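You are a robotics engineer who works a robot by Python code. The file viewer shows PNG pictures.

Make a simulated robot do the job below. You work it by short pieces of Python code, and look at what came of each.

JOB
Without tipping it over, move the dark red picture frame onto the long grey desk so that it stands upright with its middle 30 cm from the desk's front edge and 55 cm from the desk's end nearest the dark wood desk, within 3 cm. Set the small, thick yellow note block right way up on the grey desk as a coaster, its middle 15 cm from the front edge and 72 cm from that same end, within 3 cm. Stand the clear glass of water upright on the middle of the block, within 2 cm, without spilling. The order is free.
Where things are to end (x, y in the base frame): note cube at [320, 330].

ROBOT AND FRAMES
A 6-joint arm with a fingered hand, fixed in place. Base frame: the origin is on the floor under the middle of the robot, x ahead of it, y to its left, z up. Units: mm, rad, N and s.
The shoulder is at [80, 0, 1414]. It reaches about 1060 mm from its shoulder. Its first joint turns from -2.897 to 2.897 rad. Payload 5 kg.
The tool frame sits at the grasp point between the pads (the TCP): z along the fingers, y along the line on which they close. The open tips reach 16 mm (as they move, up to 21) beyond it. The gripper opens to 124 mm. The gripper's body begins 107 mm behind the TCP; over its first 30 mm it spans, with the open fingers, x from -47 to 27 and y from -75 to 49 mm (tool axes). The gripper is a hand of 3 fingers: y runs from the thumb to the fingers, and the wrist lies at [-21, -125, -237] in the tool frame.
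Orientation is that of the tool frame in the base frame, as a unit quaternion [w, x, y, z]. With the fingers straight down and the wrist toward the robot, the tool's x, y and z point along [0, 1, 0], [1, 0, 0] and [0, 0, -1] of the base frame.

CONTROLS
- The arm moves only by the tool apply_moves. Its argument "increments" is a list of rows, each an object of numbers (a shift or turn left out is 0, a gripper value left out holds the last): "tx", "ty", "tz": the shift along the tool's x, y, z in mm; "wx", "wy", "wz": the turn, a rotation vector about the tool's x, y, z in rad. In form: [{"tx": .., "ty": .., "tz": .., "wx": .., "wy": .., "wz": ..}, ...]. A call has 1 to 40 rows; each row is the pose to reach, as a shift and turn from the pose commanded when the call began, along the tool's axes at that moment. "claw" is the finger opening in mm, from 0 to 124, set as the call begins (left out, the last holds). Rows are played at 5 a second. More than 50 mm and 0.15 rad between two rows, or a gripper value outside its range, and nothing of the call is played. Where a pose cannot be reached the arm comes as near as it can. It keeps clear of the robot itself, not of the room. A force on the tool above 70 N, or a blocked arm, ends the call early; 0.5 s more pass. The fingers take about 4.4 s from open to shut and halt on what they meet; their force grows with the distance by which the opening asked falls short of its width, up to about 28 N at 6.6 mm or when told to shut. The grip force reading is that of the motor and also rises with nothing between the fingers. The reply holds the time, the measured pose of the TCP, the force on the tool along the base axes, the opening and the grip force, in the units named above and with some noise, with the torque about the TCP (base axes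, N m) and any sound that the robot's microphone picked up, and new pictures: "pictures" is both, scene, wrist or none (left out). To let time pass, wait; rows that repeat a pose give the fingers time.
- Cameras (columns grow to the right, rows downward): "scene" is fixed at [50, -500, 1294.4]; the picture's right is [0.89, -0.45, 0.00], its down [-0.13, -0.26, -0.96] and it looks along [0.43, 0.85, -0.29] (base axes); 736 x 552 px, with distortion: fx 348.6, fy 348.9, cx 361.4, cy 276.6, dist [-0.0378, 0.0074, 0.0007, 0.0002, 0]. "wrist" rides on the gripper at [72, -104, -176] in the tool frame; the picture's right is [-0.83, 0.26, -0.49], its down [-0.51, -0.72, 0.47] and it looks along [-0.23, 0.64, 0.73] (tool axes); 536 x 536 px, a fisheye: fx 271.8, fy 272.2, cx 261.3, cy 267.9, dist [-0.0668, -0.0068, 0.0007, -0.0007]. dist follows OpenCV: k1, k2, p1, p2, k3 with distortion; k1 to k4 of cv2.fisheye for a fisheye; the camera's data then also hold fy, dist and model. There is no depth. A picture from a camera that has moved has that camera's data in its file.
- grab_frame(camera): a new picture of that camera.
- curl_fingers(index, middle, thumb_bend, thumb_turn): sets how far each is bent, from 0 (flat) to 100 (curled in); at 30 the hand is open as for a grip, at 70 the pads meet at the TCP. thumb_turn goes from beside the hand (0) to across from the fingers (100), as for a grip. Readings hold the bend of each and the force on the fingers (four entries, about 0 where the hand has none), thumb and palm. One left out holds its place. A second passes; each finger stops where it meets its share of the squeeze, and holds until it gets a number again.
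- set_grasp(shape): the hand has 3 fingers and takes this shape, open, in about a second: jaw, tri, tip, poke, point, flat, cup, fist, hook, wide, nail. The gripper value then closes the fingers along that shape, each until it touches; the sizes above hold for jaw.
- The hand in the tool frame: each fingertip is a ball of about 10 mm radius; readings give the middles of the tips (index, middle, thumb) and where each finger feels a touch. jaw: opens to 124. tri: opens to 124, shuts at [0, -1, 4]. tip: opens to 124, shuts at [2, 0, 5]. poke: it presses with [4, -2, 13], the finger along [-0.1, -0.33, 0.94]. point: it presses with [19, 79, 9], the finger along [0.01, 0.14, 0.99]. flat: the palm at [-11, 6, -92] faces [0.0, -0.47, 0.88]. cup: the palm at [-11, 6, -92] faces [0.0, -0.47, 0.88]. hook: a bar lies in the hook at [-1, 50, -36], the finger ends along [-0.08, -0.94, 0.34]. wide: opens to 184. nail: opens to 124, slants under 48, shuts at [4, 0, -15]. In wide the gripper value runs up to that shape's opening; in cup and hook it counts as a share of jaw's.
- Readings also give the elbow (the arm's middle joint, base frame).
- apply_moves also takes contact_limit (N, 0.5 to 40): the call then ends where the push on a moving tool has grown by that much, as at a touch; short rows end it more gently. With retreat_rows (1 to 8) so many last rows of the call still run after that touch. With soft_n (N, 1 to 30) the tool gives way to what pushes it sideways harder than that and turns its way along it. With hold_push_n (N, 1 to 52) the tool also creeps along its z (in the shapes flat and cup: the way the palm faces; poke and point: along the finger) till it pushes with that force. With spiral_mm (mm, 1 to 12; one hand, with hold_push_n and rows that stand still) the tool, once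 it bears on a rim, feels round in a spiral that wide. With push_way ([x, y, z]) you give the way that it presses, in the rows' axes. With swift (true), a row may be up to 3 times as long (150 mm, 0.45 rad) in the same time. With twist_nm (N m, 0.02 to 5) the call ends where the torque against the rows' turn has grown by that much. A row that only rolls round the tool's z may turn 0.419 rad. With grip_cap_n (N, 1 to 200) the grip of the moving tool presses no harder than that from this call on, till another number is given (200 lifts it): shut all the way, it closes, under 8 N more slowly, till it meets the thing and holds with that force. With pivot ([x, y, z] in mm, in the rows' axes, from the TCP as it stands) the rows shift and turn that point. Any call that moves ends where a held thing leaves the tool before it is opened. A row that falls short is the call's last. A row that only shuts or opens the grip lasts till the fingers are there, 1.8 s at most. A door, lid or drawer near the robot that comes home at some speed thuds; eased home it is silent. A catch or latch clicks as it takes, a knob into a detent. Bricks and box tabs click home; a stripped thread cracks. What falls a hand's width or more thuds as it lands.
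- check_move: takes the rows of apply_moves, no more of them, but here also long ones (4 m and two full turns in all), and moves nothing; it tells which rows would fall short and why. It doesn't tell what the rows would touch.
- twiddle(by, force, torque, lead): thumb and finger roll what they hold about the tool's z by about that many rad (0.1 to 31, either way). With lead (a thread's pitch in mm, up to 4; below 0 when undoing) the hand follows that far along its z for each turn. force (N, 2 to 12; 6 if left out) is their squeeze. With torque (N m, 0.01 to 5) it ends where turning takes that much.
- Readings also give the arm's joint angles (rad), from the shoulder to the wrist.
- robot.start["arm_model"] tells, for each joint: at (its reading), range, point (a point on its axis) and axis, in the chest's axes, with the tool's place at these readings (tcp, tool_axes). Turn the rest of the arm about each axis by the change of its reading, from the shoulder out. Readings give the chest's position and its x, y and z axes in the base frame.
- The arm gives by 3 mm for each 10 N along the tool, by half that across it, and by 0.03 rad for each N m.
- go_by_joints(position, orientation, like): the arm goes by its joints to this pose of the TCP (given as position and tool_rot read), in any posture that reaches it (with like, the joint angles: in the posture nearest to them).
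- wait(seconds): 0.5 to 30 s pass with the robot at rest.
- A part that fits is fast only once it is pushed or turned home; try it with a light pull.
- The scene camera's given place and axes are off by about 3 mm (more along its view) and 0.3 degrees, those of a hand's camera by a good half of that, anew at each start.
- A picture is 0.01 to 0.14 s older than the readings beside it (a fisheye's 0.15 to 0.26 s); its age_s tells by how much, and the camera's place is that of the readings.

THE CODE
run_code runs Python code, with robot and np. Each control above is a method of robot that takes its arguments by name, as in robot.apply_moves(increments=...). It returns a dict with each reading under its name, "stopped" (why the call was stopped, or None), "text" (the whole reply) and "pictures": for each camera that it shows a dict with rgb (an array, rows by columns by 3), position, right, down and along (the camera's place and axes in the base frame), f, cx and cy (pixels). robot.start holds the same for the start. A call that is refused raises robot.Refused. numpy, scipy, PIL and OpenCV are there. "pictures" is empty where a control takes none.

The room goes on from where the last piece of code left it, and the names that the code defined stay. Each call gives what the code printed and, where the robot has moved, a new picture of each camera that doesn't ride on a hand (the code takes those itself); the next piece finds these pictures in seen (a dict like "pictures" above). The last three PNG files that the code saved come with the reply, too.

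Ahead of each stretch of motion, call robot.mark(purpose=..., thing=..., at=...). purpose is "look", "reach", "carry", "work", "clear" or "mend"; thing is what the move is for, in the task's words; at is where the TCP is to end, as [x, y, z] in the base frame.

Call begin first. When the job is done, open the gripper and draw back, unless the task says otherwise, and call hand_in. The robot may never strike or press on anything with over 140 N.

Request:
begin()

```text
The code runs in /workdir/runs/start0.
time: 0.0
position: [725.7, 164.3, 1150.4]
tool_rot: [0.0, 0.707, 0.707, 0.0]
wrist_force: [-0.5, 0.4, 0.2]
torque: [0.03, 0.01, -0.01]
finger_gap: 123.9
gripper_force: 0.1
shape: jaw
bend: [30.0, 30.0, 30.0, 97.0]
finger forces: [0.0, 0.0, 0.1, 0.0, 0.0, 0.0]
fingertips: [[9.0, 70.8, 3.9], [-15.5, 71.5, 4.2], [-0.4, -72.1, 1.6]]
joint angles: [-0.267, 0.679, 0.0, 1.831, -0.168, -1.878, 0.164]
elbow: [360.6, 77.2, 1115.7]
chest position: [-0.4, -0.4, 1413.0]
chest axes: [[1.0, 0.0, 0.0], [0.0, 1.0, 0.0], [0.0, 0.0, 1.0]]
at 0 s; pictures: scene
```

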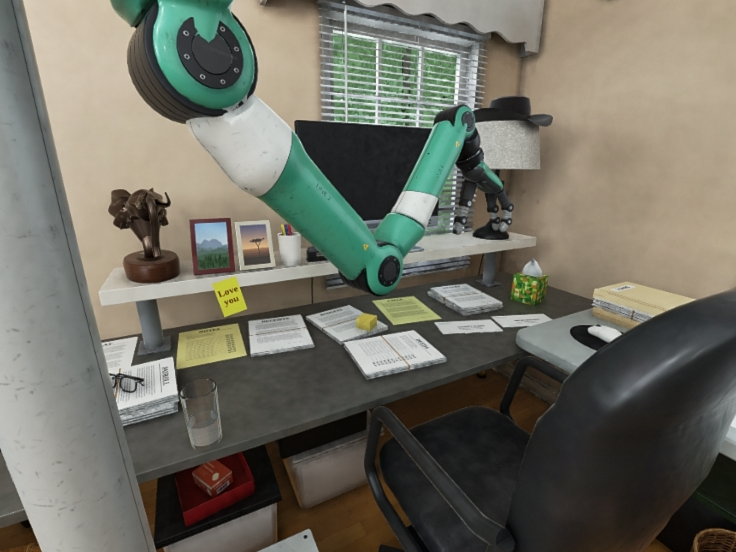

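```python
import numpy as np, cv2
from PIL import Image
s=robot.start
for k,v in s.items():
    if k!='pictures': print(k,v)
for c in ['scene','wrist']:
    r=robot.grab_frame(camera=c)
    print(r.keys())
    p=r['pictures'][c]
    print({k:v for k,v in p.items() if k!='rgb'})
    Image.fromarray(p['rgb']).resize((p['rgb'].shape[1]*2,p['rgb'].shape[0]*2),Image.LANCZOS).save(c+'0.png')
    globals()[c+'0']=p
```

```text
stopped None
text time: 0.0
position: [725.7, 164.3, 1150.4]
tool_rot: [0.0, 0.707, 0.707, 0.0]
wrist_force: [-0.5, 0.4, 0.2]
torque: [0.03, 0.01, -0.01]
finger_gap: 123.9
gripper_force: 0.1
shape: jaw
bend: [30.0, 30.0, 30.0, 97.0]
finger forces: [0.0, 0.0, 0.1, 0.0, 0.0, 0.0]
fingertips: [[9.0, 70.8, 3.9], [-15.5, 71.5, 4.2], [-0.4, -72.1, 1.6]]
joint angles: [-0.267, 0.679, 0.0, 1.831, -0.168, -1.878, 0.164]
elbow: [360.6, 77.2, 1115.7]
chest position: [-0.4, -0.4, 1413.0]
chest axes: [[1.0, 0.0, 0.0], [0.0, 1.0, 0.0], [0.0, 0.0, 1.0]]
time 0.0
position [725.7, 164.3, 1150.4]
tool_rot [0.0, 0.707, 0.707, 0.0]
wrist_force [-0.5, 0.4, 0.2]
torque [0.03, 0.01, -0.01]
finger_gap 123.9
gripper_force 0.1
shape jaw
bend [30.0, 30.0, 30.0, 97.0]
finger forces [0.0, 0.0, 0.1, 0.0, 0.0, 0.0]
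fingertips [[9.0, 70.8, 3.9], [-15.5, 71.5, 4.2], [-0.4, -72.1, 1.6]]
joint angles [-0.267, 0.679, 0.0, 1.831, -0.168, -1.878, 0.164]
elbow [360.6, 77.2, 1115.7]
chest position [-0.4, -0.4, 1413.0]
chest axes [[1.0, 0.0, 0.0], [0.0, 1.0, 0.0], [0.0, 0.0, 1.0]]
arm_model {'at': [-0.26773, 0.67858, 0.0, 1.83155, -0.16773, -1.87763, 0.16458], 'range': [[-2.86234, 2.86234], [-1.15192, 2.16421], [0.0, 0.0], [0.03491, 2.56563], [-2.86234, 2.86234], [-2.00713, 0.95993], [-3.00197, 3.00197]], 'point': [[80.0, 0.0, 106.9], [80.0, 0.0, 0.2], [155.3, 20.6, -96.7], [360.9, 77.0, -298.0], [458.8, 103.9, -226.3], [601.2, 143.0, -24.3], [643.4, 143.0, -80.2]], 'axis': [[0.0, 0.0, -1.0], [0.2646, -0.9644, 0.0], [0.0, 0.0, 0.0], [0.2646, -0.9644, 0.0], [0.5693, 0.1562, 0.8072], [0.1309, -0.9865, 0.0985], [0.6018, 0.0001, -0.7986]], 'slides': [False, False, False, False, False, False, False], 'tcp': [726.1, 164.4, -261.8], 'tool_axes': [[0.0, 1.0, 0.0001], [1.0, 0.0, 0.0], [0.0, 0.0001, -1.0]]}
dict_keys(['stopped', 'text', 'taken', 'pictures'])
{'position': array([  50. , -500. , 1294.4]), 'right': array([ 0.8926, -0.4508,  0.    ]), 'down': array([-0.1329, -0.2631, -0.9556]), 'along': array([ 0.4308,  0.853 , -0.2947]), 'f': 348.6, 'cx': 361.4, 'cy': 276.6, 'fy': 348.9, 'dist': array([-0.0378,  0.0074,  0.0007,  0.0002,  0.    ]), 'model': 'radial', 'age_s': 0.104}
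dict_keys(['stopped', 'text', 'taken', 'pictures'])
{'position': array([ 622.3,  237.2, 1327.8]), 'right': array([ 0.2618, -0.8303,  0.492 ]), 'down': array([-0.7219, -0.5068, -0.4712]), 'along': array([ 0.6405, -0.2318, -0.7321]), 'f': 271.8, 'cx': 261.3, 'cy': 267.9, 'fy': 272.2, 'dist': array([-0.0668, -0.0068,  0.0007, -0.0007]), 'model': 'fisheye', 'age_s': 0.187}
at 0 s; pictures: scene0.png, wrist0.png
```

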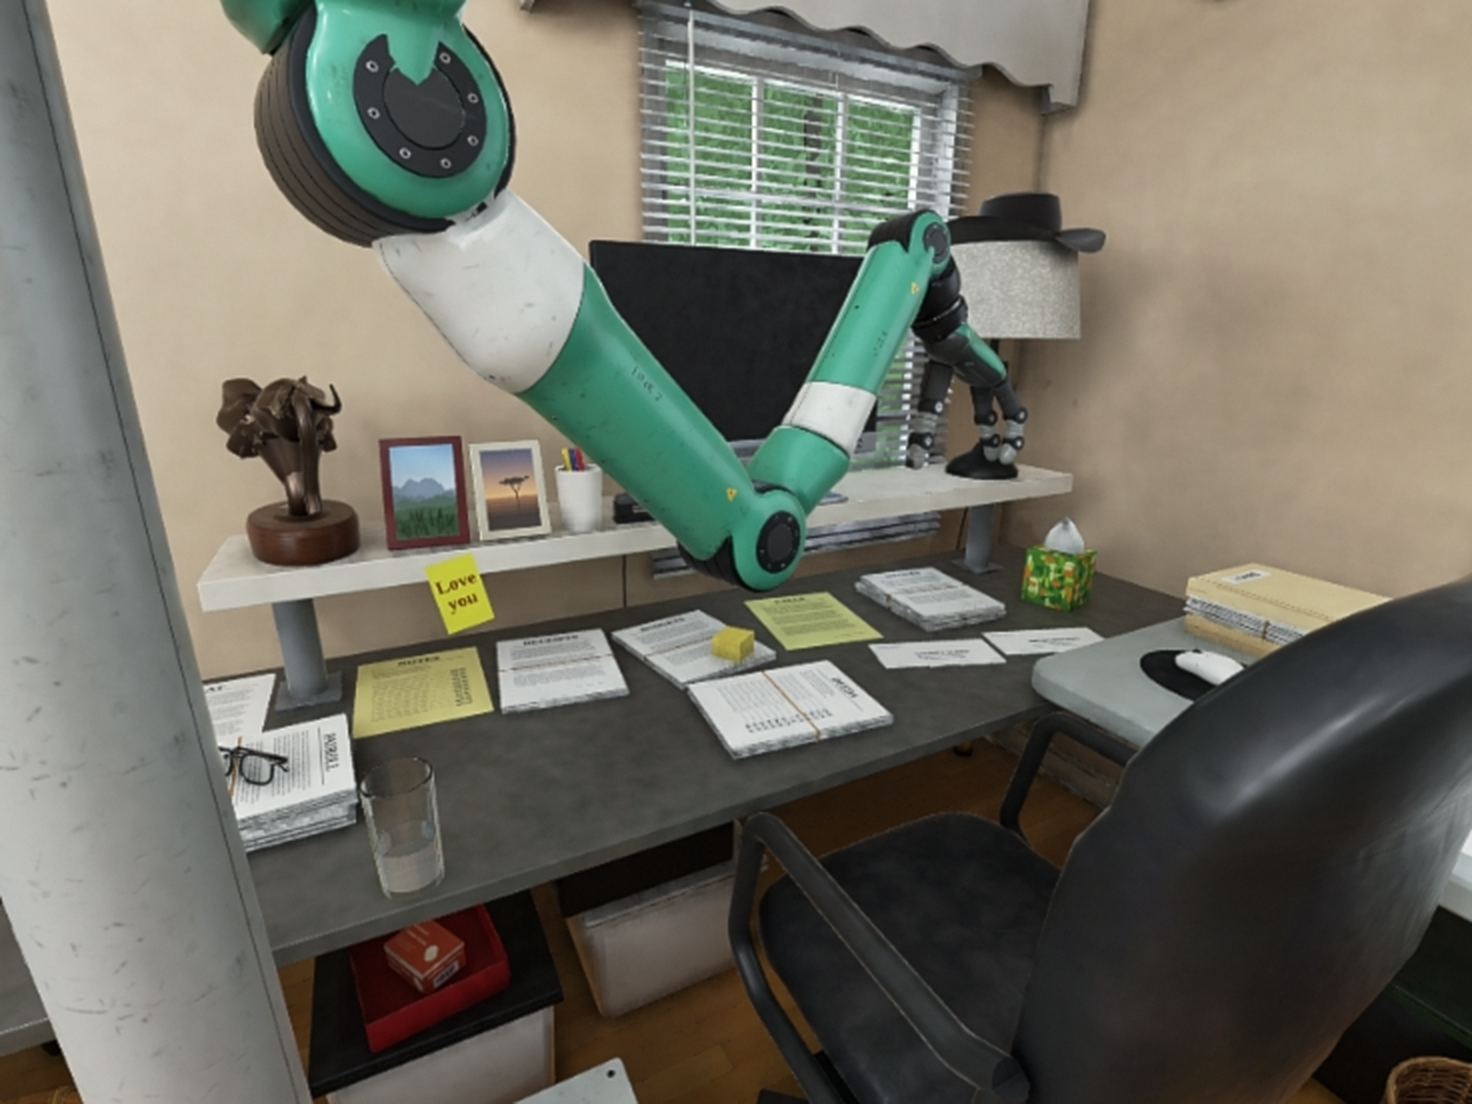

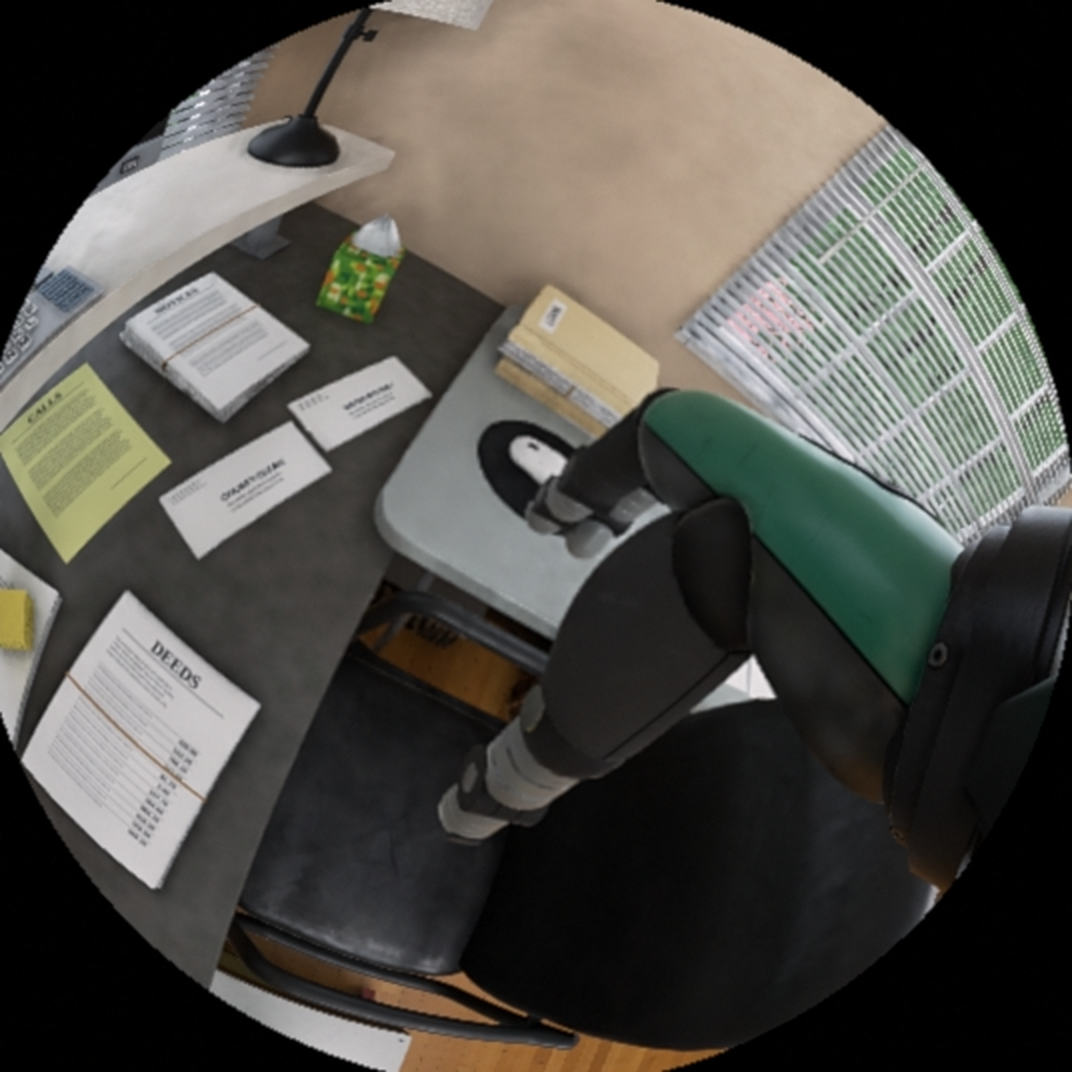

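```python
from scipy.spatial.transform import Rotation as Rot
from scipy.optimize import least_squares
np.set_printoptions(precision=3,suppress=True,linewidth=160)
def KK(p): return np.array([[p['f'],0,p['cx']],[0,p['fy'],p['cy']],[0,0,1.]])
def RR(p):
    R=np.array([p['right'],p['down'],p['along']]).T
    u,_,v=np.linalg.svd(R); return u@v
def ray(p,uv):
    a=np.array(uv,float).reshape(1,1,2)
    if p['model']=='fisheye':
        x=(a[0,0,0]-p['cx'])/p['f']; y=(a[0,0,1]-p['cy'])/p['fy']; rd=np.hypot(x,y); k=p['dist']; t=rd
        for i in range(30):
            t-= (t*(1+k[0]*t**2+k[1]*t**4+k[2]*t**6+k[3]*t**8)-rd)/(1+3*k[0]*t**2+5*k[1]*t**4+7*k[2]*t**6+9*k[3]*t**8)
        d=np.array([np.sin(t)*x/rd,np.sin(t)*y/rd,np.cos(t)])
    else:
        n=cv2.undistortPoints(a,KK(p),np.array(p['dist']))[0,0]; d=np.array([n[0],n[1],1.])
    d=RR(p)@d; return d/np.linalg.norm(d)
def proj(p,X):
    X=np.atleast_2d(np.array(X,float)); c=(X-p['position'])@RR(p)
    if p['model']=='fisheye':
        r=np.hypot(c[:,0],c[:,1])+1e-9; t=np.arctan2(r,c[:,2]); k=p['dist']
        td=t*(1+k[0]*t**2+k[1]*t**4+k[2]*t**6+k[3]*t**8)
        return np.stack([p['cx']+p['f']*td*c[:,0]/r,p['cy']+p['fy']*td*c[:,1]/r],1)
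    return cv2.projectPoints(c,np.zeros(3),np.zeros(3),KK(p),np.array(p['dist']))[0][:,0]
def onz(p,uv,z):
    d=ray(p,uv); return p['position']+d*(z-p['position'][2])/d[2]
def tri(*obs):
    A=np.zeros((3,3));b=np.zeros(3)
    for p,uv in obs:
        d=ray(p,uv);M=np.eye(3)-np.outer(d,d);A+=M;b+=M@p['position']
    X=np.linalg.solve(A,b)
    return X,[round(float(np.linalg.norm(proj(p,X)[0]-uv)),2) for p,uv in obs]
def crop(p,box,name,s=8,pts=None,lines=None,rgb=None):
    x0,y0,x1,y1=box
    im=(p['rgb'] if rgb is None else rgb)[y0:y1,x0:x1]
    im=cv2.resize(im,None,fx=s,fy=s,interpolation=cv2.INTER_CUBIC).copy()
    f=lambda q:(int(round((q[0]-x0+.5)*s-.5)),int(round((q[1]-y0+.5)*s-.5)))
    st=10 if s>=5 else 20
    for x in range((x0//st+1)*st,x1,st):
        a=f((x,0))[0]; cv2.line(im,(a,0),(a,8),(0,255,255),1); cv2.putText(im,str(x),(a-12,20),0,0.4,(0,255,255),1)
    for y in range((y0//st+1)*st,y1,st):
        a=f((0,y))[1]; cv2.line(im,(0,a),(8,a),(0,255,255),1); cv2.putText(im,str(y),(10,a+4),0,0.4,(0,255,255),1)
    if pts is not None:
        for q in pts: cv2.circle(im,f(q),2,(255,0,0),-1)
    if lines is not None:
        for L in lines: cv2.polylines(im,[np.array([f(q) for q in L])],False,(255,0,255),1,cv2.LINE_AA)
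    Image.fromarray(im).save(name)
def avg(cam,n=8):
    ps=[robot.grab_frame(camera=cam)['pictures'][cam] for i in range(n)]
    p=dict(ps[-1]); p['rgb']=np.clip(np.mean([q['rgb'].astype(float) for q in ps],0)+.5,0,255).astype(np.uint8)
    for k in ['position','right','down','along']: p[k]=np.mean([q[k] for q in ps],0)
    return p
S0=avg('scene'); W0=avg('wrist')
h=lambda x,y:((x+.5)/2-.5,(y+.5)/2-.5)
for n,a,b in [('calls fr',(883,638),(171,461)),('calls fl',(788,650),(67,562)),('calls br',(828,592),(86,362)),('env fl',(886,669),(198,558)),('env fr',(1006,662),(331,469)),('env bl',(868,645),(159,499)),('deeds fr',(892,716),(260,706)),('deeds br',(829,660),(127,591)),('deeds fl',(735,751),(155,887))]:
    print(n,tri((S0,h(*a)),(W0,h(*b))))
crop(S0,(170,200,310,300),'a.png',8)
crop(S0,(160,360,250,470),'b.png',9)
crop(S0,(335,295,400,345),'c.png',14)
```

```text
calls fr (array([959.155, 552.273, 692.547]), [0.11, 0.15])
calls fl (array([744.957, 586.827, 695.805]), [0.03, 0.03])
calls br (array([1006.276,  824.707,  698.316]), [0.36, 0.43])
env fl (array([863.12 , 426.167, 698.277]), [0.1, 0.13])
env fr (array([1092.218,  344.952,  697.097]), [0.05, 0.06])
env bl (array([897.085, 523.762, 700.957]), [0.19, 0.25])
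deeds fr (array([742.198, 264.618, 713.746]), [0.25, 0.32])
deeds br (array([765.247, 475.955, 717.126]), [0.14, 0.18])
deeds fl (array([469.16 , 294.153, 712.56 ]), [0.41, 0.41])
at 0 s; pictures: a.png, b.png, c.png
```

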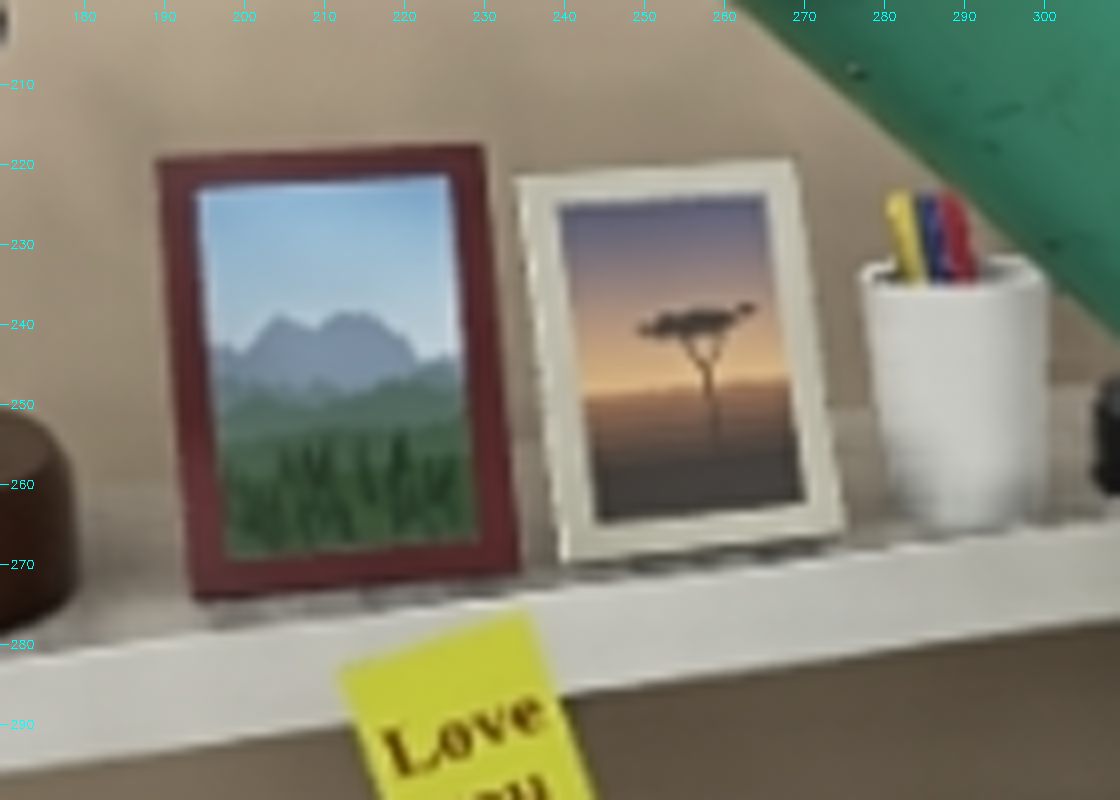

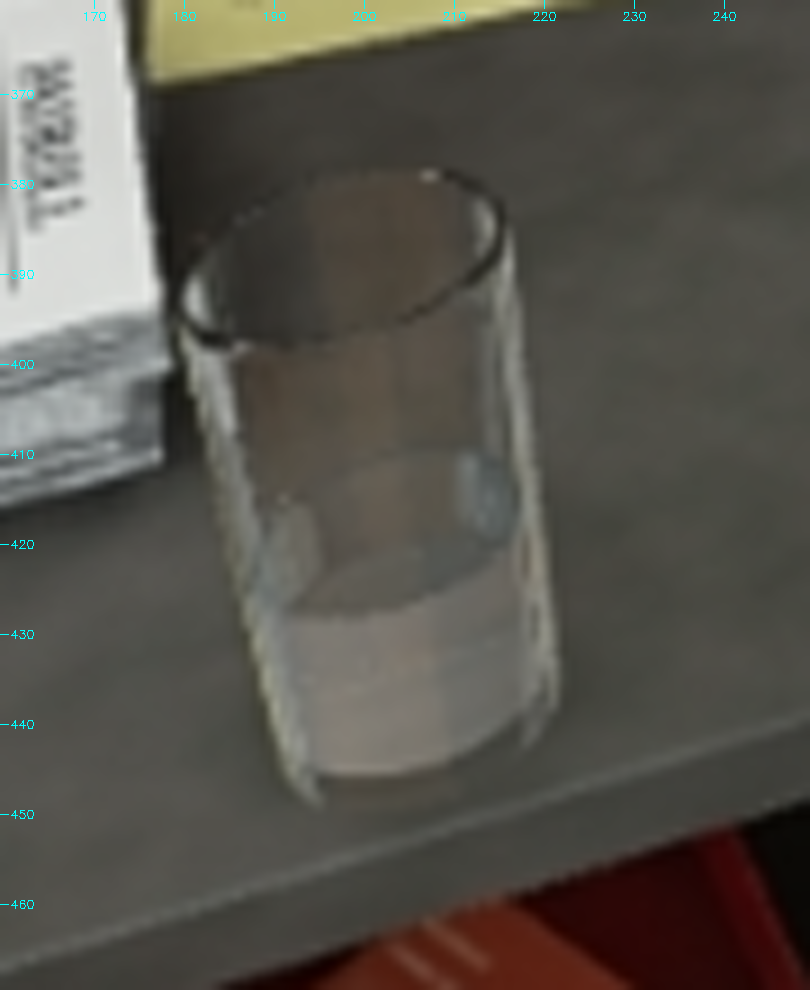

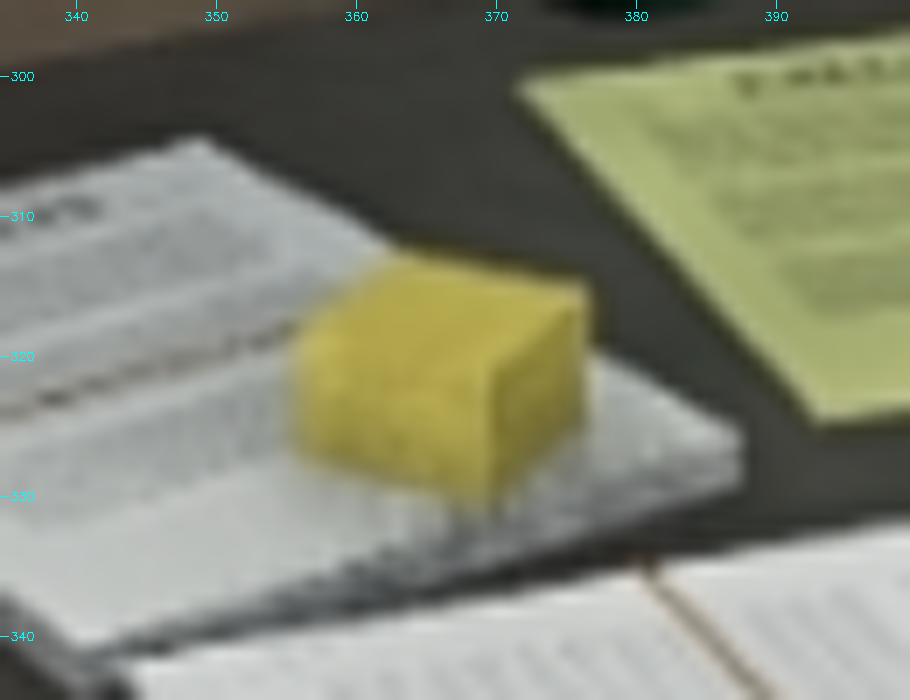

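```python
def ortho(p,z,x0,x1,y0,y1,res,name,grid=100):
    xs=np.arange(x0,x1,res);ys=np.arange(y1,y0,-res)
    X,Y=np.meshgrid(xs,ys);P=np.stack([X.ravel(),Y.ravel(),np.full(X.size,z)],1).astype(float)
    uv=proj(p,P).astype(np.float32)
    bad=((P-p['position'])@p['along']/np.linalg.norm(P-p['position'],axis=1))<0.3; uv[bad]=-10
    im=cv2.remap(p['rgb'],uv[:,0].reshape(X.shape),uv[:,1].reshape(X.shape),cv2.INTER_CUBIC)
    ov=im.copy()
    for x in range(int(np.ceil(x0/grid)*grid),int(x1),grid):
        a=int((x-x0)/res);cv2.line(ov,(a,0),(a,im.shape[0]),(0,255,255),1);cv2.putText(im,str(x),(a+2,12),0,0.4,(255,0,0),1);cv2.putText(ov,str(x),(a+2,12),0,0.4,(255,0,0),1)
    for y in range(int(np.ceil(y0/grid)*grid),int(y1),grid):
        a=int((y1-y)/res);cv2.line(ov,(0,a),(im.shape[1],a),(0,255,255),1);cv2.putText(im,str(y),(2,a-2),0,0.4,(255,0,0),1);cv2.putText(ov,str(y),(2,a-2),0,0.4,(255,0,0),1)
    Image.fromarray(cv2.addWeighted(im,.75,ov,.25,0)).save(name)
ortho(S0,698,-500,1700,-100,1100,1.6,'a.png')
for uv in [(160,467.5),(200,453.5),(249,438.8),(370,402),(500,360),(10,514)]: print(uv,onz(S0,uv,698))
for uv in [h(213,982),h(250,870),h(320,695),h(388,562)]: print(uv,onz(W0,uv,698))
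print('shelf corner',tri((S0,h(1072,476)),(W0,h(394,153))),tri((S0,h(1071,491)),(W0,h(390,169))))
crop(W0,(0,270,50,380),'b.png',9)
crop(S0,(0,150,260,400),'c.png',4)
```

```text
(160, 467.5) [-72.684 199.896 698.   ]
(200, 453.5) [  6.207 204.685 698.   ]
(249, 438.8) [111.968 202.799 698.   ]
(370, 402) [427.595 196.464 698.   ]
(500, 360) [909.657 192.334 698.   ]
(10, 514) [-319.491  200.147  698.   ]
(106.25, 490.75) [372.541 201.002 698.   ]
(124.75, 434.75) [555.048 201.515 698.   ]
(159.75, 347.25) [796.609 206.676 698.   ]
(193.75, 280.75) [1007.694  205.342  698.   ]
shelf corner (array([1606.324,  637.242,  969.387]), [0.04, 0.04]) (array([1594.873,  624.66 ,  935.43 ]), [0.24, 0.29])
at 0 s; pictures: a.png, b.png, c.png
```

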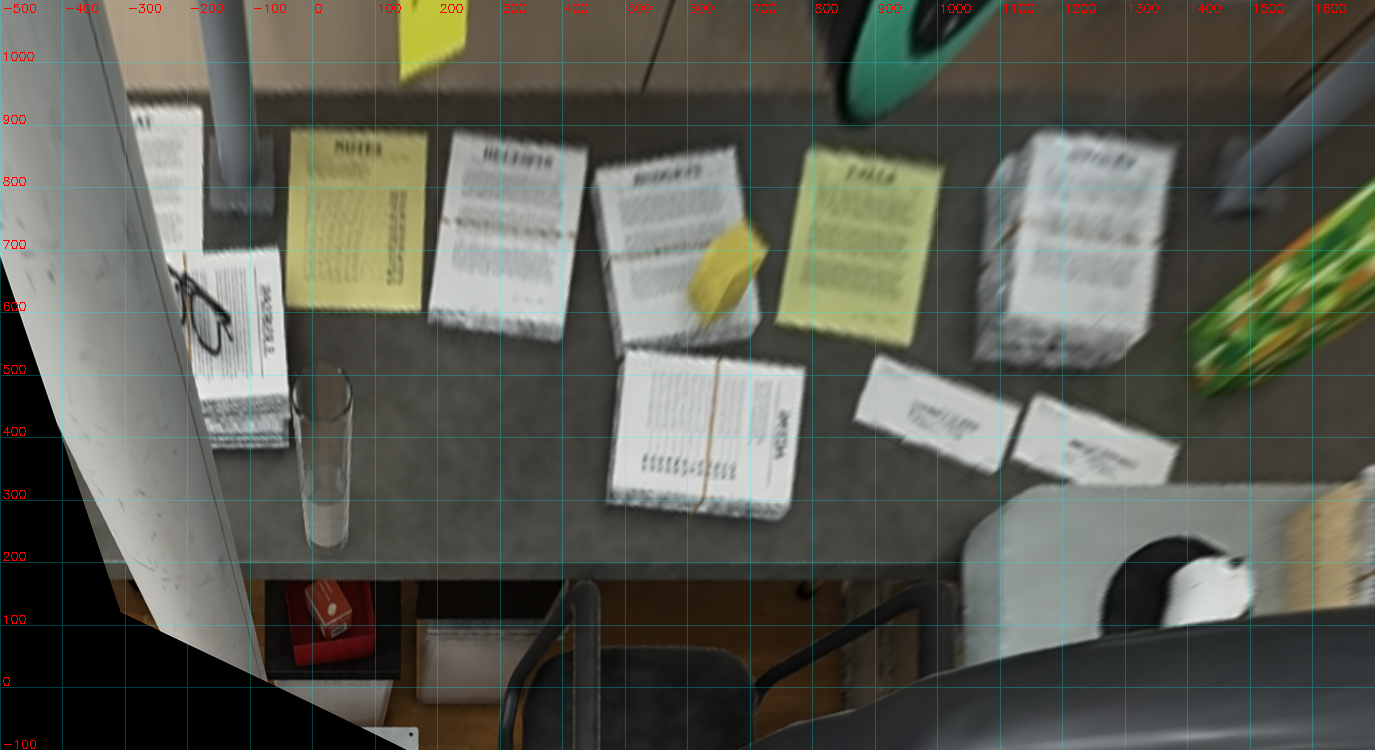

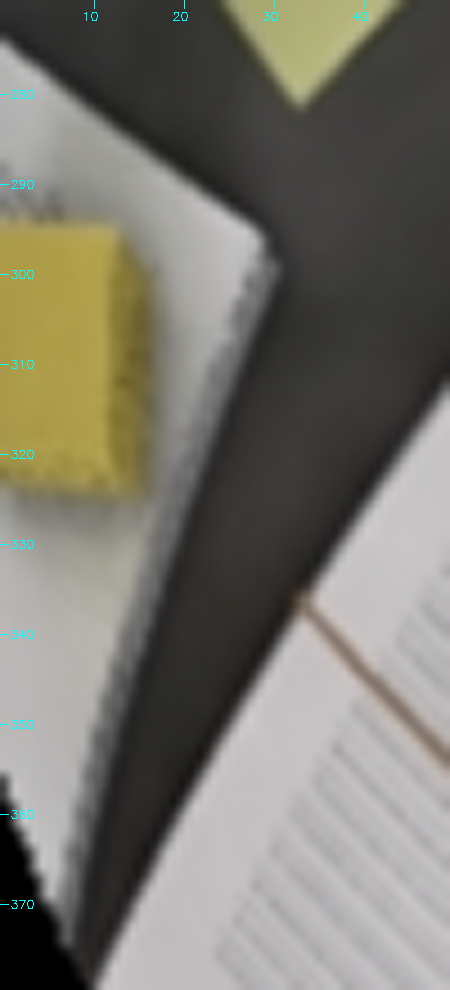

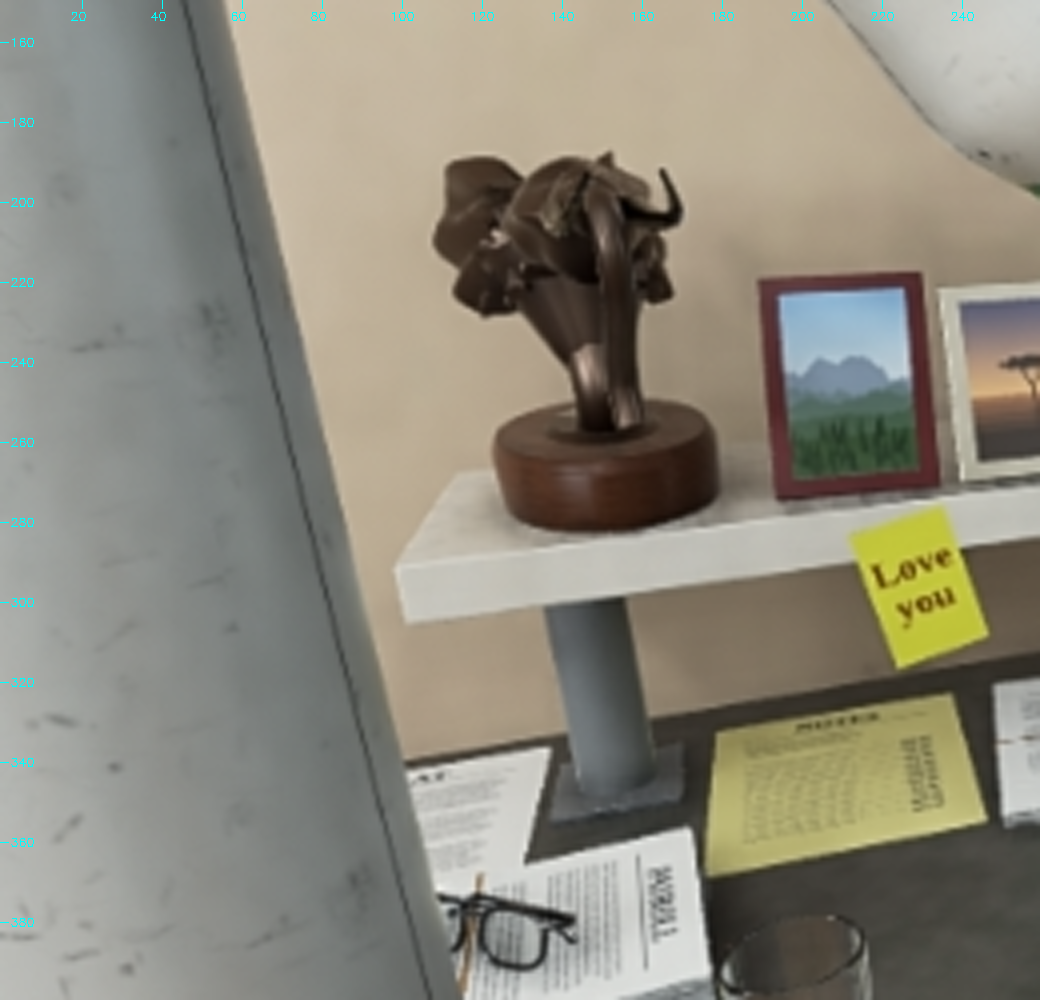

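```python
print('blk right top',tri((S0,(376.5,315)),(W0,(12.3,294.7))))
print('blk near top',tri((S0,(369.6,321)),(W0,(11.5,323))))
print('blk right bot',tri((S0,(376.2,325)),(W0,(16.5,299.5))))
print('blk near bot',tri((S0,(369.3,331.2)),(W0,(15.7,324.7))))
print('stack corner',tri((S0,(387.5,325.5)),(W0,(29,295.5))),tri((S0,(387.5,329.5)),(W0,(31,298))))
for uv in [(369.6,321),(376.5,315),(363.5,312.5),(355.5,318.5)]: print(onz(S0,uv,755))
# glass
rim=[(179.3,394),(182,397.3),(188,398),(196,397.2),(205,395),(212,390.5),(215.6,385),(213,380.3),(207,378.7),(198,379.3),(189,382.5),(182,388.3)]
for z in [810,820,830,840,850]:
    P=np.array([onz(S0,u,z) for u in rim])
    r=least_squares(lambda c:np.hypot(P[:,0]-c[0],P[:,1]-c[1])-c[2],[0,250,35]); print(z,r.x,np.abs(r.fun).max())
for uv in [(190,443),(195,448.5),(204,449.5),(214,446),(221,438)]: print(onz(S0,uv,698))
# shelf
for z in [950,960,970]:
    print(z,[onz(S0,uv,z) for uv in [(98,291),(170,281.8),(309,264.8),h(1072,476),(115,267.5)]])
    print('   frame',[onz(S0,uv,z) for uv in [(193.5,274.7),(234.7,271),(239.3,270),(275,266)]])
am=robot.start['arm_model']; Q0=np.array(am['at']); PT=np.array(am['point']); AX=np.array(am['axis']); RG=np.array(am['range'])
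CH=np.array(robot.start['chest position']); R0=np.array(am['tool_axes']).T
def fk(q,all=False):
    R=np.eye(3);t=np.zeros(3);pts=[]
    for i in range(7):
        pts.append(R@PT[i]+t+CH)
        if i==2: continue
        Ri=Rot.from_rotvec(AX[i]/np.linalg.norm(AX[i])*(q[i]-Q0[i])).as_matrix()
        t=R@(PT[i]-Ri@PT[i])+t; R=R@Ri
    p=R@np.array(am['tcp'])+t+CH
    return (p,R@R0,np.array(pts)) if all else (p,R@R0)
IDX=[0,1,3,4,5,6]
def ik(p,R,q0):
    def f(x):
        q=np.zeros(7);q[IDX]=x;pp,RR_=fk(q)
        return np.r_[pp-p,300*Rot.from_matrix(R.T@RR_).as_rotvec()]
    x0=np.clip(np.array(q0)[IDX],RG[IDX,0]+1e-4,RG[IDX,1]-1e-4)
    r=least_squares(f,x0,bounds=(RG[IDX,0],RG[IDX,1]),max_nfev=60)
    q=np.zeros(7);q[IDX]=r.x;return q,np.linalg.norm(r.fun)
print(fk(np.zeros(7),True))
for uv in [(22,0),(100,340),(155,550),(0,420),(45,550)]:
    d=ray(S0,uv); print(S0['position']+d*500/d[1])
```

```text
blk right top (array([666.776, 589.114, 752.439]), [0.24, 0.29])
blk near top (array([612.967, 547.328, 755.347]), [0.03, 0.03])
blk right bot (array([670.061, 596.463, 706.25 ]), [0.2, 0.23])
blk near bot (array([618.057, 558.665, 707.608]), [0.04, 0.04])
stack corner (array([703.509, 565.794, 709.883]), [0.2, 0.24]) (array([704.344, 565.596, 692.478]), [0.31, 0.37])
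[613.371 547.882 755.   ]
[663.462 585.047 755.   ]
[629.777 629.646 755.   ]
[576.482 591.936 755.   ]
810 [ 21.267 288.809  38.405] 2.313220537893386
820 [ 21.86  272.525  37.612] 2.265466226868533
830 [ 22.453 256.241  36.819] 2.2177132008834803
840 [ 23.046 239.956  36.026] 2.1699574870051137
850 [ 23.639 223.672  35.233] 2.1222038557941048
[-12.765 248.559 698.   ]
[ -3.129 225.403 698.   ]
[ 15.023 213.372 698.   ]
[ 36.293 214.724 698.   ]
[ 53.405 234.115 698.   ]
950 [array([-220.944,  724.695,  950.   ]), array([-24.553, 725.71 , 950.   ]), array([445.096, 720.464, 950.   ]), array([1699.938,  705.519,  950.   ]), array([-216.559, 1016.701,  950.   ])]
   frame [array([ 47.374, 777.944, 950.   ]), array([181.774, 760.529, 950.   ]), array([198.439, 766.444, 950.   ]), array([326.277, 761.814, 950.   ])]
960 [array([-213.077,  689.135,  960.   ]), array([-22.388, 690.12 , 960.   ]), array([433.624, 685.027, 960.   ]), array([1652.031,  670.515,  960.   ]), array([-208.819,  972.662,  960.   ])]
   frame [array([ 47.45 , 740.837, 960.   ]), array([177.948, 723.928, 960.   ]), array([194.129, 729.672, 960.   ]), array([318.255, 725.176, 960.   ])]
970 [array([-205.21 ,  653.575,  970.   ]), array([-20.223, 654.53 , 970.   ]), array([422.152, 649.589, 970.   ]), array([1604.123,  635.512,  970.   ]), array([-201.079,  928.623,  970.   ])]
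   frame [array([ 47.526, 703.731, 970.   ]), array([174.122, 687.328, 970.   ]), array([189.819, 692.899, 970.   ]), array([310.233, 688.538, 970.   ])]
(array([ 36.417,  20.933, 365.362]), array([[-0.   ,  0.799, -0.602],
       [ 1.   , -0.   , -0.   ],
       [-0.   , -0.602, -0.799]]), array([[  79.6  ,   -0.4  , 1519.9  ],
       [  79.6  ,   -0.4  , 1413.2  ],
       [  79.549,   -0.458, 1288.765],
       [ 119.161,   -0.465,  998.24 ],
       [  79.537,   -0.429,  880.431],
       [  79.593,   -0.409,  630.21 ],
       [  79.654,   -0.431,  560.17 ]]))
[ -70.462    0.    1457.532]
[ -70.65    0.   1089.27]
[-70.94    0.    712.458]
[-189.396    0.    1008.332]
[-195.047    0.     790.252]
at 0 s; pictures: none, as the robot has not moved
```

```python
from scipy.interpolate import CubicSpline, PchipInterpolator
from scipy.spatial.transform import Slerp
def Rq(q): return Rot.from_quat([q[1],q[2],q[3],q[0]]).as_matrix()
def ori(yaw,tilt=0,roll=0):
    # yaw: heading of tool y (deg); tilt>0: fingers lean away along that heading
    a=np.radians(yaw);y=np.array([np.cos(a),np.sin(a),0]);z=np.array([0,0,-1.]);x=np.cross(y,z)
    R=np.array([x,y,z]).T
    return R@Rot.from_rotvec([-np.radians(tilt),0,0]).as_matrix()@Rot.from_rotvec([0,np.radians(roll),0]).as_matrix()
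st={'p':np.array(robot.start['position'],float),'R':ori(0),'q':Q0.copy(),'last':robot.start}
def torows(poses):
    rows=[]
    for p,R in poses:
        t=st['R'].T@(np.array(p)-st['p']);w=Rot.from_matrix(st['R'].T@R).as_rotvec()
        rows.append(dict(tx=float(t[0]),ty=float(t[1]),tz=float(t[2]),wx=float(w[0]),wy=float(w[1]),wz=float(w[2])))
    return rows
def path(wps,v=35,w=0.1,n=None,ramp=4,start=None):
    s0=start or (st['p'],st['R'])
    P=np.array([s0[0]]+[np.array(a,float) for a,b in wps]);Rs=[s0[1]]+[b for a,b in wps]
    W=np.array([Rot.from_matrix(Rs[0].T@R).as_rotvec() for R in Rs])
    d=[max(np.linalg.norm(P[i+1]-P[i])/v,Rot.from_matrix(Rs[i].T@Rs[i+1]).magnitude()/w,1e-3) for i in range(len(wps))]
    u=np.r_[0,np.cumsum(d)];f=PchipInterpolator(u,np.c_[P,W])
    uu=np.linspace(0,u[-1],600);F=f(uu)
    ds=np.maximum(np.linalg.norm(np.diff(F[:,:3],axis=0),axis=1)/v,np.linalg.norm(np.diff(F[:,3:],axis=0),axis=1)/w)
    s=np.r_[0,np.cumsum(ds)]
    if n is None: n=int(np.ceil(s[-1]+ramp))
    k=np.arange(n)+.5;vel=np.sin(np.pi/2*np.clip(np.minimum(k,n-k)/ramp,0,1))**1.5
    ss=np.cumsum(vel)/vel.sum()*s[-1]
    G=f(np.interp(ss,s,uu))
    return [(g[:3],Rs[0]@Rot.from_rotvec(g[3:]).as_matrix()) for g in G]
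def sim(poses,q=None,every=3):
    q=st['q'] if q is None else q
    for i,(p,R) in enumerate(poses):
        q,e=ik(p,R,q)
        if i%every==0 or i==len(poses)-1 or e>1:
            pts=fk(q,True)[2];print(i,np.round(p),'err %.1f'%e,np.round(q,2),'elbow',np.round(pts[3]),'wrist',np.round(pts[5]))
    return q
def rep(r):
    print({k:r.get(k) for k in ['stopped','time','position','tool_rot','wrist_force','torque','finger_gap','gripper_force','finger forces','fingertips','joint angles','elbow']})
    ex=[l for l in r['text'].split('\n') if l.split(':')[0] not in ['time','position','tool_rot','wrist_force','torque','finger_gap','gripper_force','finger forces','fingertips','joint angles','elbow','chest position','chest axes','shape']]
    print(ex)
def go(poses,claw=None,**kw):
    rows=torows(poses)
    if claw is not None:
        for r_ in rows: r_['claw']=claw
    r=robot.apply_moves(increments=rows,**kw)
    st['p'],st['R']=np.array(poses[-1][0],float),poses[-1][1]
    print('pos err',np.array(r['position'])-st['p'],'rot err',Rot.from_matrix(Rq(r['tool_rot'])@st['R'].T).as_rotvec())
    if r['stopped']: st['p']=np.array(r['position'],float)
    st['q']=np.array(r['joint angles']);st['last']=r;rep(r);return r
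for tilt in [0,4,7,10,13,16]:
    R=ori(37,tilt);p=np.array([620,588,734])-10*R[:,2]
    q,e=ik(p,R,[-.8,.7,0,.6,0,-.3,0]);print(tilt,p,q,e)
    print(robot.check_move(increments=torows(path([(p+[-45,-45,90],R),(p,R)])))['text'])
```

```text
0 [620. 588. 744.] [-0.83   0.901  0.     0.202 -0.249 -0.463  0.371] 10.919044960432668
would fall short: row 22, 23 (row 22: the arm is stretched; short by 9.0 mm and 0.0 rad; no clear posture reaches the last pose from here)
fingertips at the last pose, as now bent (base frame): [[672.0, 638.0, 741.0], [688.0, 619.0, 740.0], [563.0, 545.0, 743.0]]
4 [619.443 587.58  743.976] [-0.835  0.883  0.     0.202 -0.327 -0.394  0.447] 2.8925069173912887
every row is in reach
fingertips at the last pose, as now bent (base frame): [[671.0, 638.0, 746.0], [687.0, 618.0, 745.0], [563.0, 545.0, 738.0]]
7 [619.027 587.267 743.925] [-0.839  0.792  0.     0.361 -0.336 -0.416  0.449] 2.57943857137672e-13
every row is in reach
fingertips at the last pose, as now bent (base frame): [[671.0, 637.0, 750.0], [687.0, 618.0, 749.0], [563.0, 545.0, 734.0]]
10 [618.613 586.955 743.848] [-0.842  0.723  0.     0.472 -0.367 -0.408  0.474] 2.4105031044994836e-13
every row is in reach
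fingertips at the last pose, as now bent (base frame): [[670.0, 637.0, 753.0], [686.0, 618.0, 753.0], [563.0, 545.0, 731.0]]
13 [618.203 586.646 743.744] [-0.846  0.676  0.     0.534 -0.425 -0.378  0.528] 7.981073062854841e-13
every row is in reach
fingertips at the last pose, as now bent (base frame): [[669.0, 636.0, 757.0], [685.0, 617.0, 756.0], [563.0, 545.0, 727.0]]
16 [617.799 586.341 743.613] [-0.849  0.639  0.     0.573 -0.509 -0.337  0.608] 1.737893918120914e-12
every row is in reach
fingertips at the last pose, as now bent (base frame): [[668.0, 635.0, 761.0], [684.0, 616.0, 760.0], [563.0, 545.0, 723.0]]
at 0 s; pictures: scene
```

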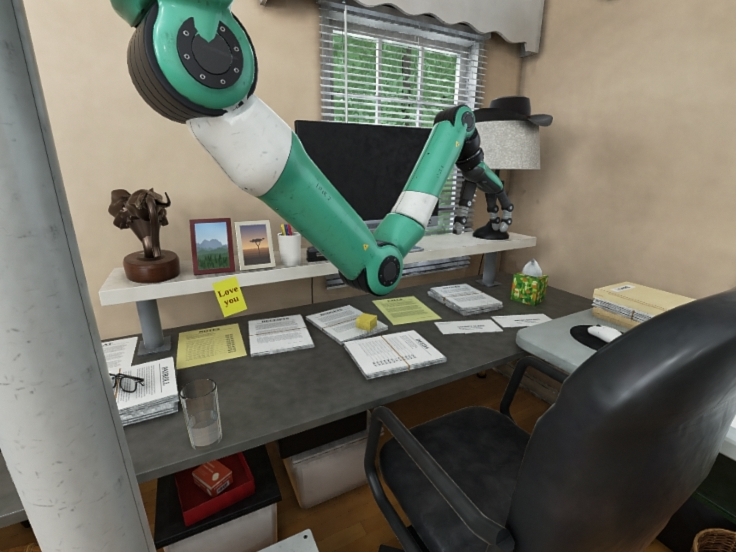

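```python
Rb=ori(37,7)
P=path([(np.array([585,545,822]),Rb)])
sim(P)
robot.mark(purpose='reach',thing='yellow note block',at=[619,587,744])
r=go(P,claw=100)
W1=avg('wrist');S1=avg('scene')
crop(W1,(0,0,536,536),'a.png',2)
```

```text
0 [ 725.  166. 1149.] err 0.0 [-0.27  0.67  0.    1.83 -0.17 -1.87  0.17] elbow [ 359.   77. 1113.] wrist [ 600.  145. 1386.]
3 [ 705.  219. 1103.] err 0.0 [-0.36  0.58  0.    1.84 -0.16 -1.77  0.18] elbow [ 324.   90. 1088.] wrist [ 579.  185. 1338.]
6 [ 678.  293. 1039.] err 0.0 [-0.47  0.47  0.    1.8  -0.15 -1.61  0.2 ] elbow [ 280.  102. 1062.] wrist [ 552.  241. 1271.]
9 [651. 367. 976.] err 0.0 [-0.59  0.41  0.    1.7  -0.15 -1.42  0.22] elbow [ 247.  111. 1048.] wrist [ 527.  297. 1204.]
12 [623. 441. 912.] err 0.0 [-0.7   0.39  0.    1.54 -0.16 -1.21  0.23] elbow [ 229.  124. 1045.] wrist [ 504.  354. 1137.]
15 [596. 514. 849.] err 0.0 [-0.79  0.43  0.    1.3  -0.16 -0.99  0.24] elbow [ 225.  148. 1052.] wrist [ 484.  411. 1071.]
18 [585. 545. 822.] err 0.0 [-0.83  0.46  0.    1.17 -0.17 -0.88  0.24] elbow [ 227.  162. 1059.] wrist [ 476.  436. 1043.]
Traceback (most recent call last):
  File "code6", line 6, in <module>
    r=go(P,claw=100)
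  File "code5", line 46, in go
    r=robot.apply_moves(increments=rows,**kw)
Refused: a row must be an object with the names that the interface gives
at 0 s; pictures: none, as the robot has not moved
```

```python
def go(poses,claw=None,**kw):
    rows=torows(poses)
    if claw is not None: kw['claw']=claw
    r=robot.apply_moves(increments=rows,**kw)
    st['p'],st['R']=np.array(poses[-1][0],float),poses[-1][1]
    print('pos err',np.array(r['position'])-st['p'],'rot err',Rot.from_matrix(Rq(r['tool_rot'])@st['R'].T).as_rotvec())
    if r['stopped']: st['p']=np.array(r['position'],float)
    st['q']=np.array(r['joint angles']);st['last']=r;rep(r);return r
r=go(P,claw=100)
W1=avg('wrist');S1=avg('scene')
crop(W1,(0,0,536,536),'a.png',2)
```

```text
pos err [-0.6  2.   1. ] rot err [ 0.001  0.    -0.001]
{'stopped': None, 'time': 4.2, 'position': [584.4, 547.0, 823.0], 'tool_rot': [0.027, 0.446, 0.893, 0.055], 'wrist_force': [0.4, 0.5, 0.8], 'torque': [-0.02, -0.01, 0.02], 'finger_gap': 98.4, 'gripper_force': 0.0, 'finger forces': [0.0, 0.0, 0.1, 0.1, 0.0, 0.0], 'fingertips': [[7.9, 58.5, 4.8], [-16.2, 60.3, 4.3], [-0.1, -61.6, 3.0]], 'joint angles': [-0.836, 0.459, 0.0, 1.175, -0.171, -0.881, 0.246], 'elbow': [228.5, 164.6, 1057.6]}
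['bend: [38.0, 38.0, 39.0, 99.0]', "joints allow a turn about the tool's z of: [1.222, -1.396]"]
at 4 s; pictures: scene, a.png
```

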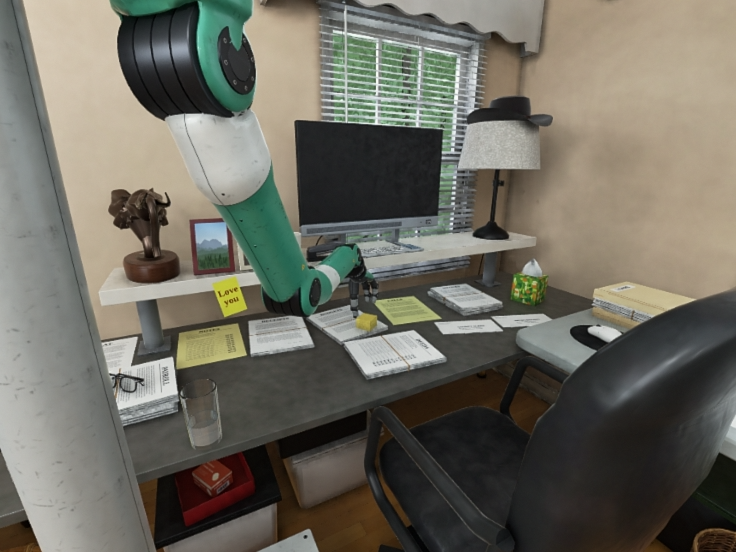

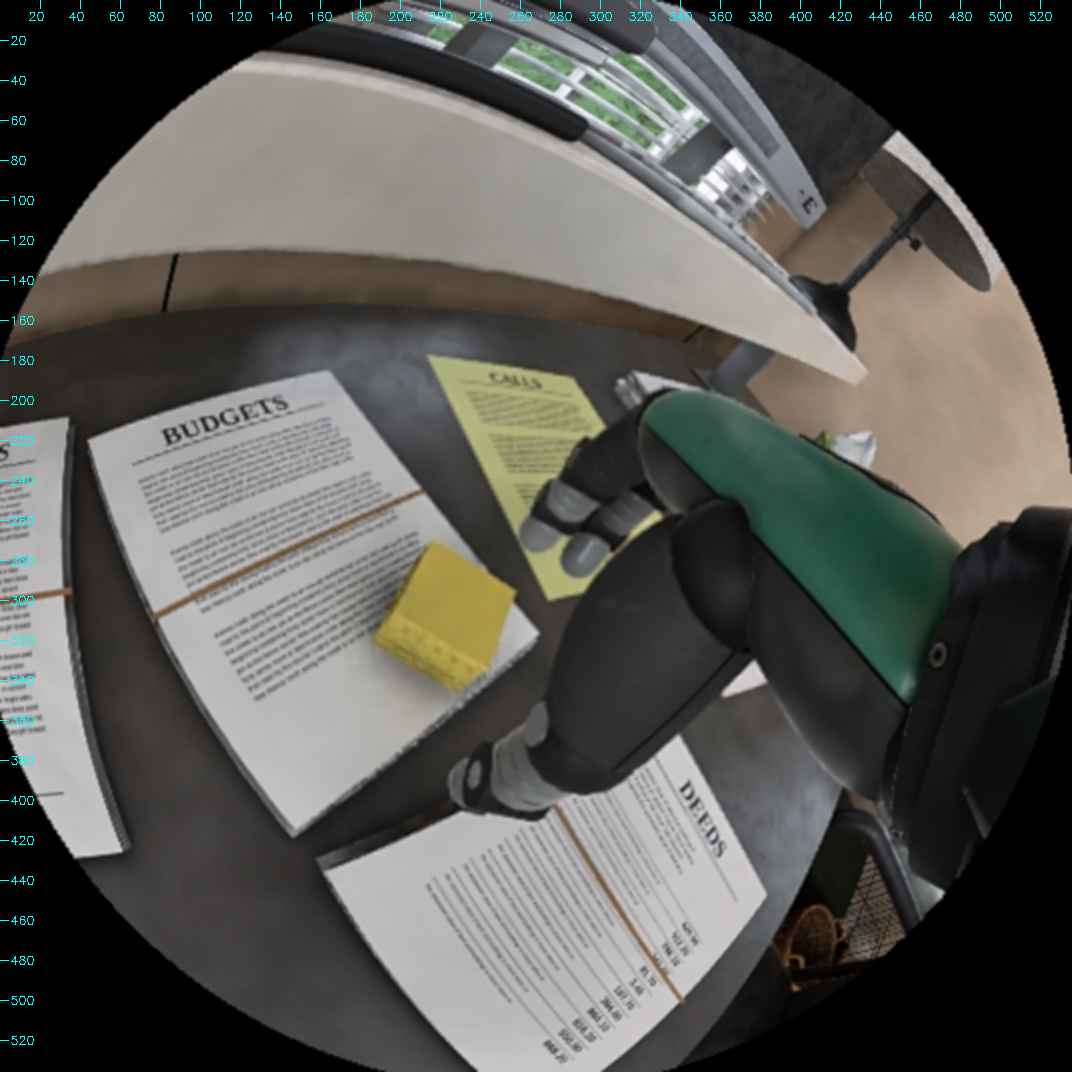

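```python
crop(W1,(175,255,285,360),'a.png',9)
print('calls fl',tri((S0,(393,324.7)),(W0,(33,281.5)),(W1,h(549,601))))
print('calls bl',tri((S0,(371.3,300.7)),(W1,h(427,355))))
print('calls br',tri((S0,h(828,592)),(W0,h(86,362)),(W1,h(573,377))))
print('stack corner',tri((S0,(387.5,325.5)),(W0,(29,295.5)),(W1,h(539,633))))
print('deeds fr',tri((S0,h(892,716)),(W0,h(260,706)),(W1,h(767,895))))
print('shelf',tri((S0,h(1072,476)),(W0,h(394,153)),(W1,h(868,373))))
```

```text
calls fl (array([741.294, 584.225, 698.291]), [0.37, 0.48, 0.59])
calls bl (array([791.404, 862.201, 697.459]), [0.23, 0.55])
calls br (array([1006.312,  824.853,  698.702]), [0.38, 0.45, 0.3])
stack corner (array([702.854, 564.45 , 710.563]), [0.24, 0.47, 0.72])
deeds fr (array([741.007, 263.317, 715.382]), [0.32, 0.72, 0.59])
shelf (array([1599.22 ,  633.12 ,  971.965]), [0.29, 0.3, 0.22])
at 4 s; pictures: a.png
```

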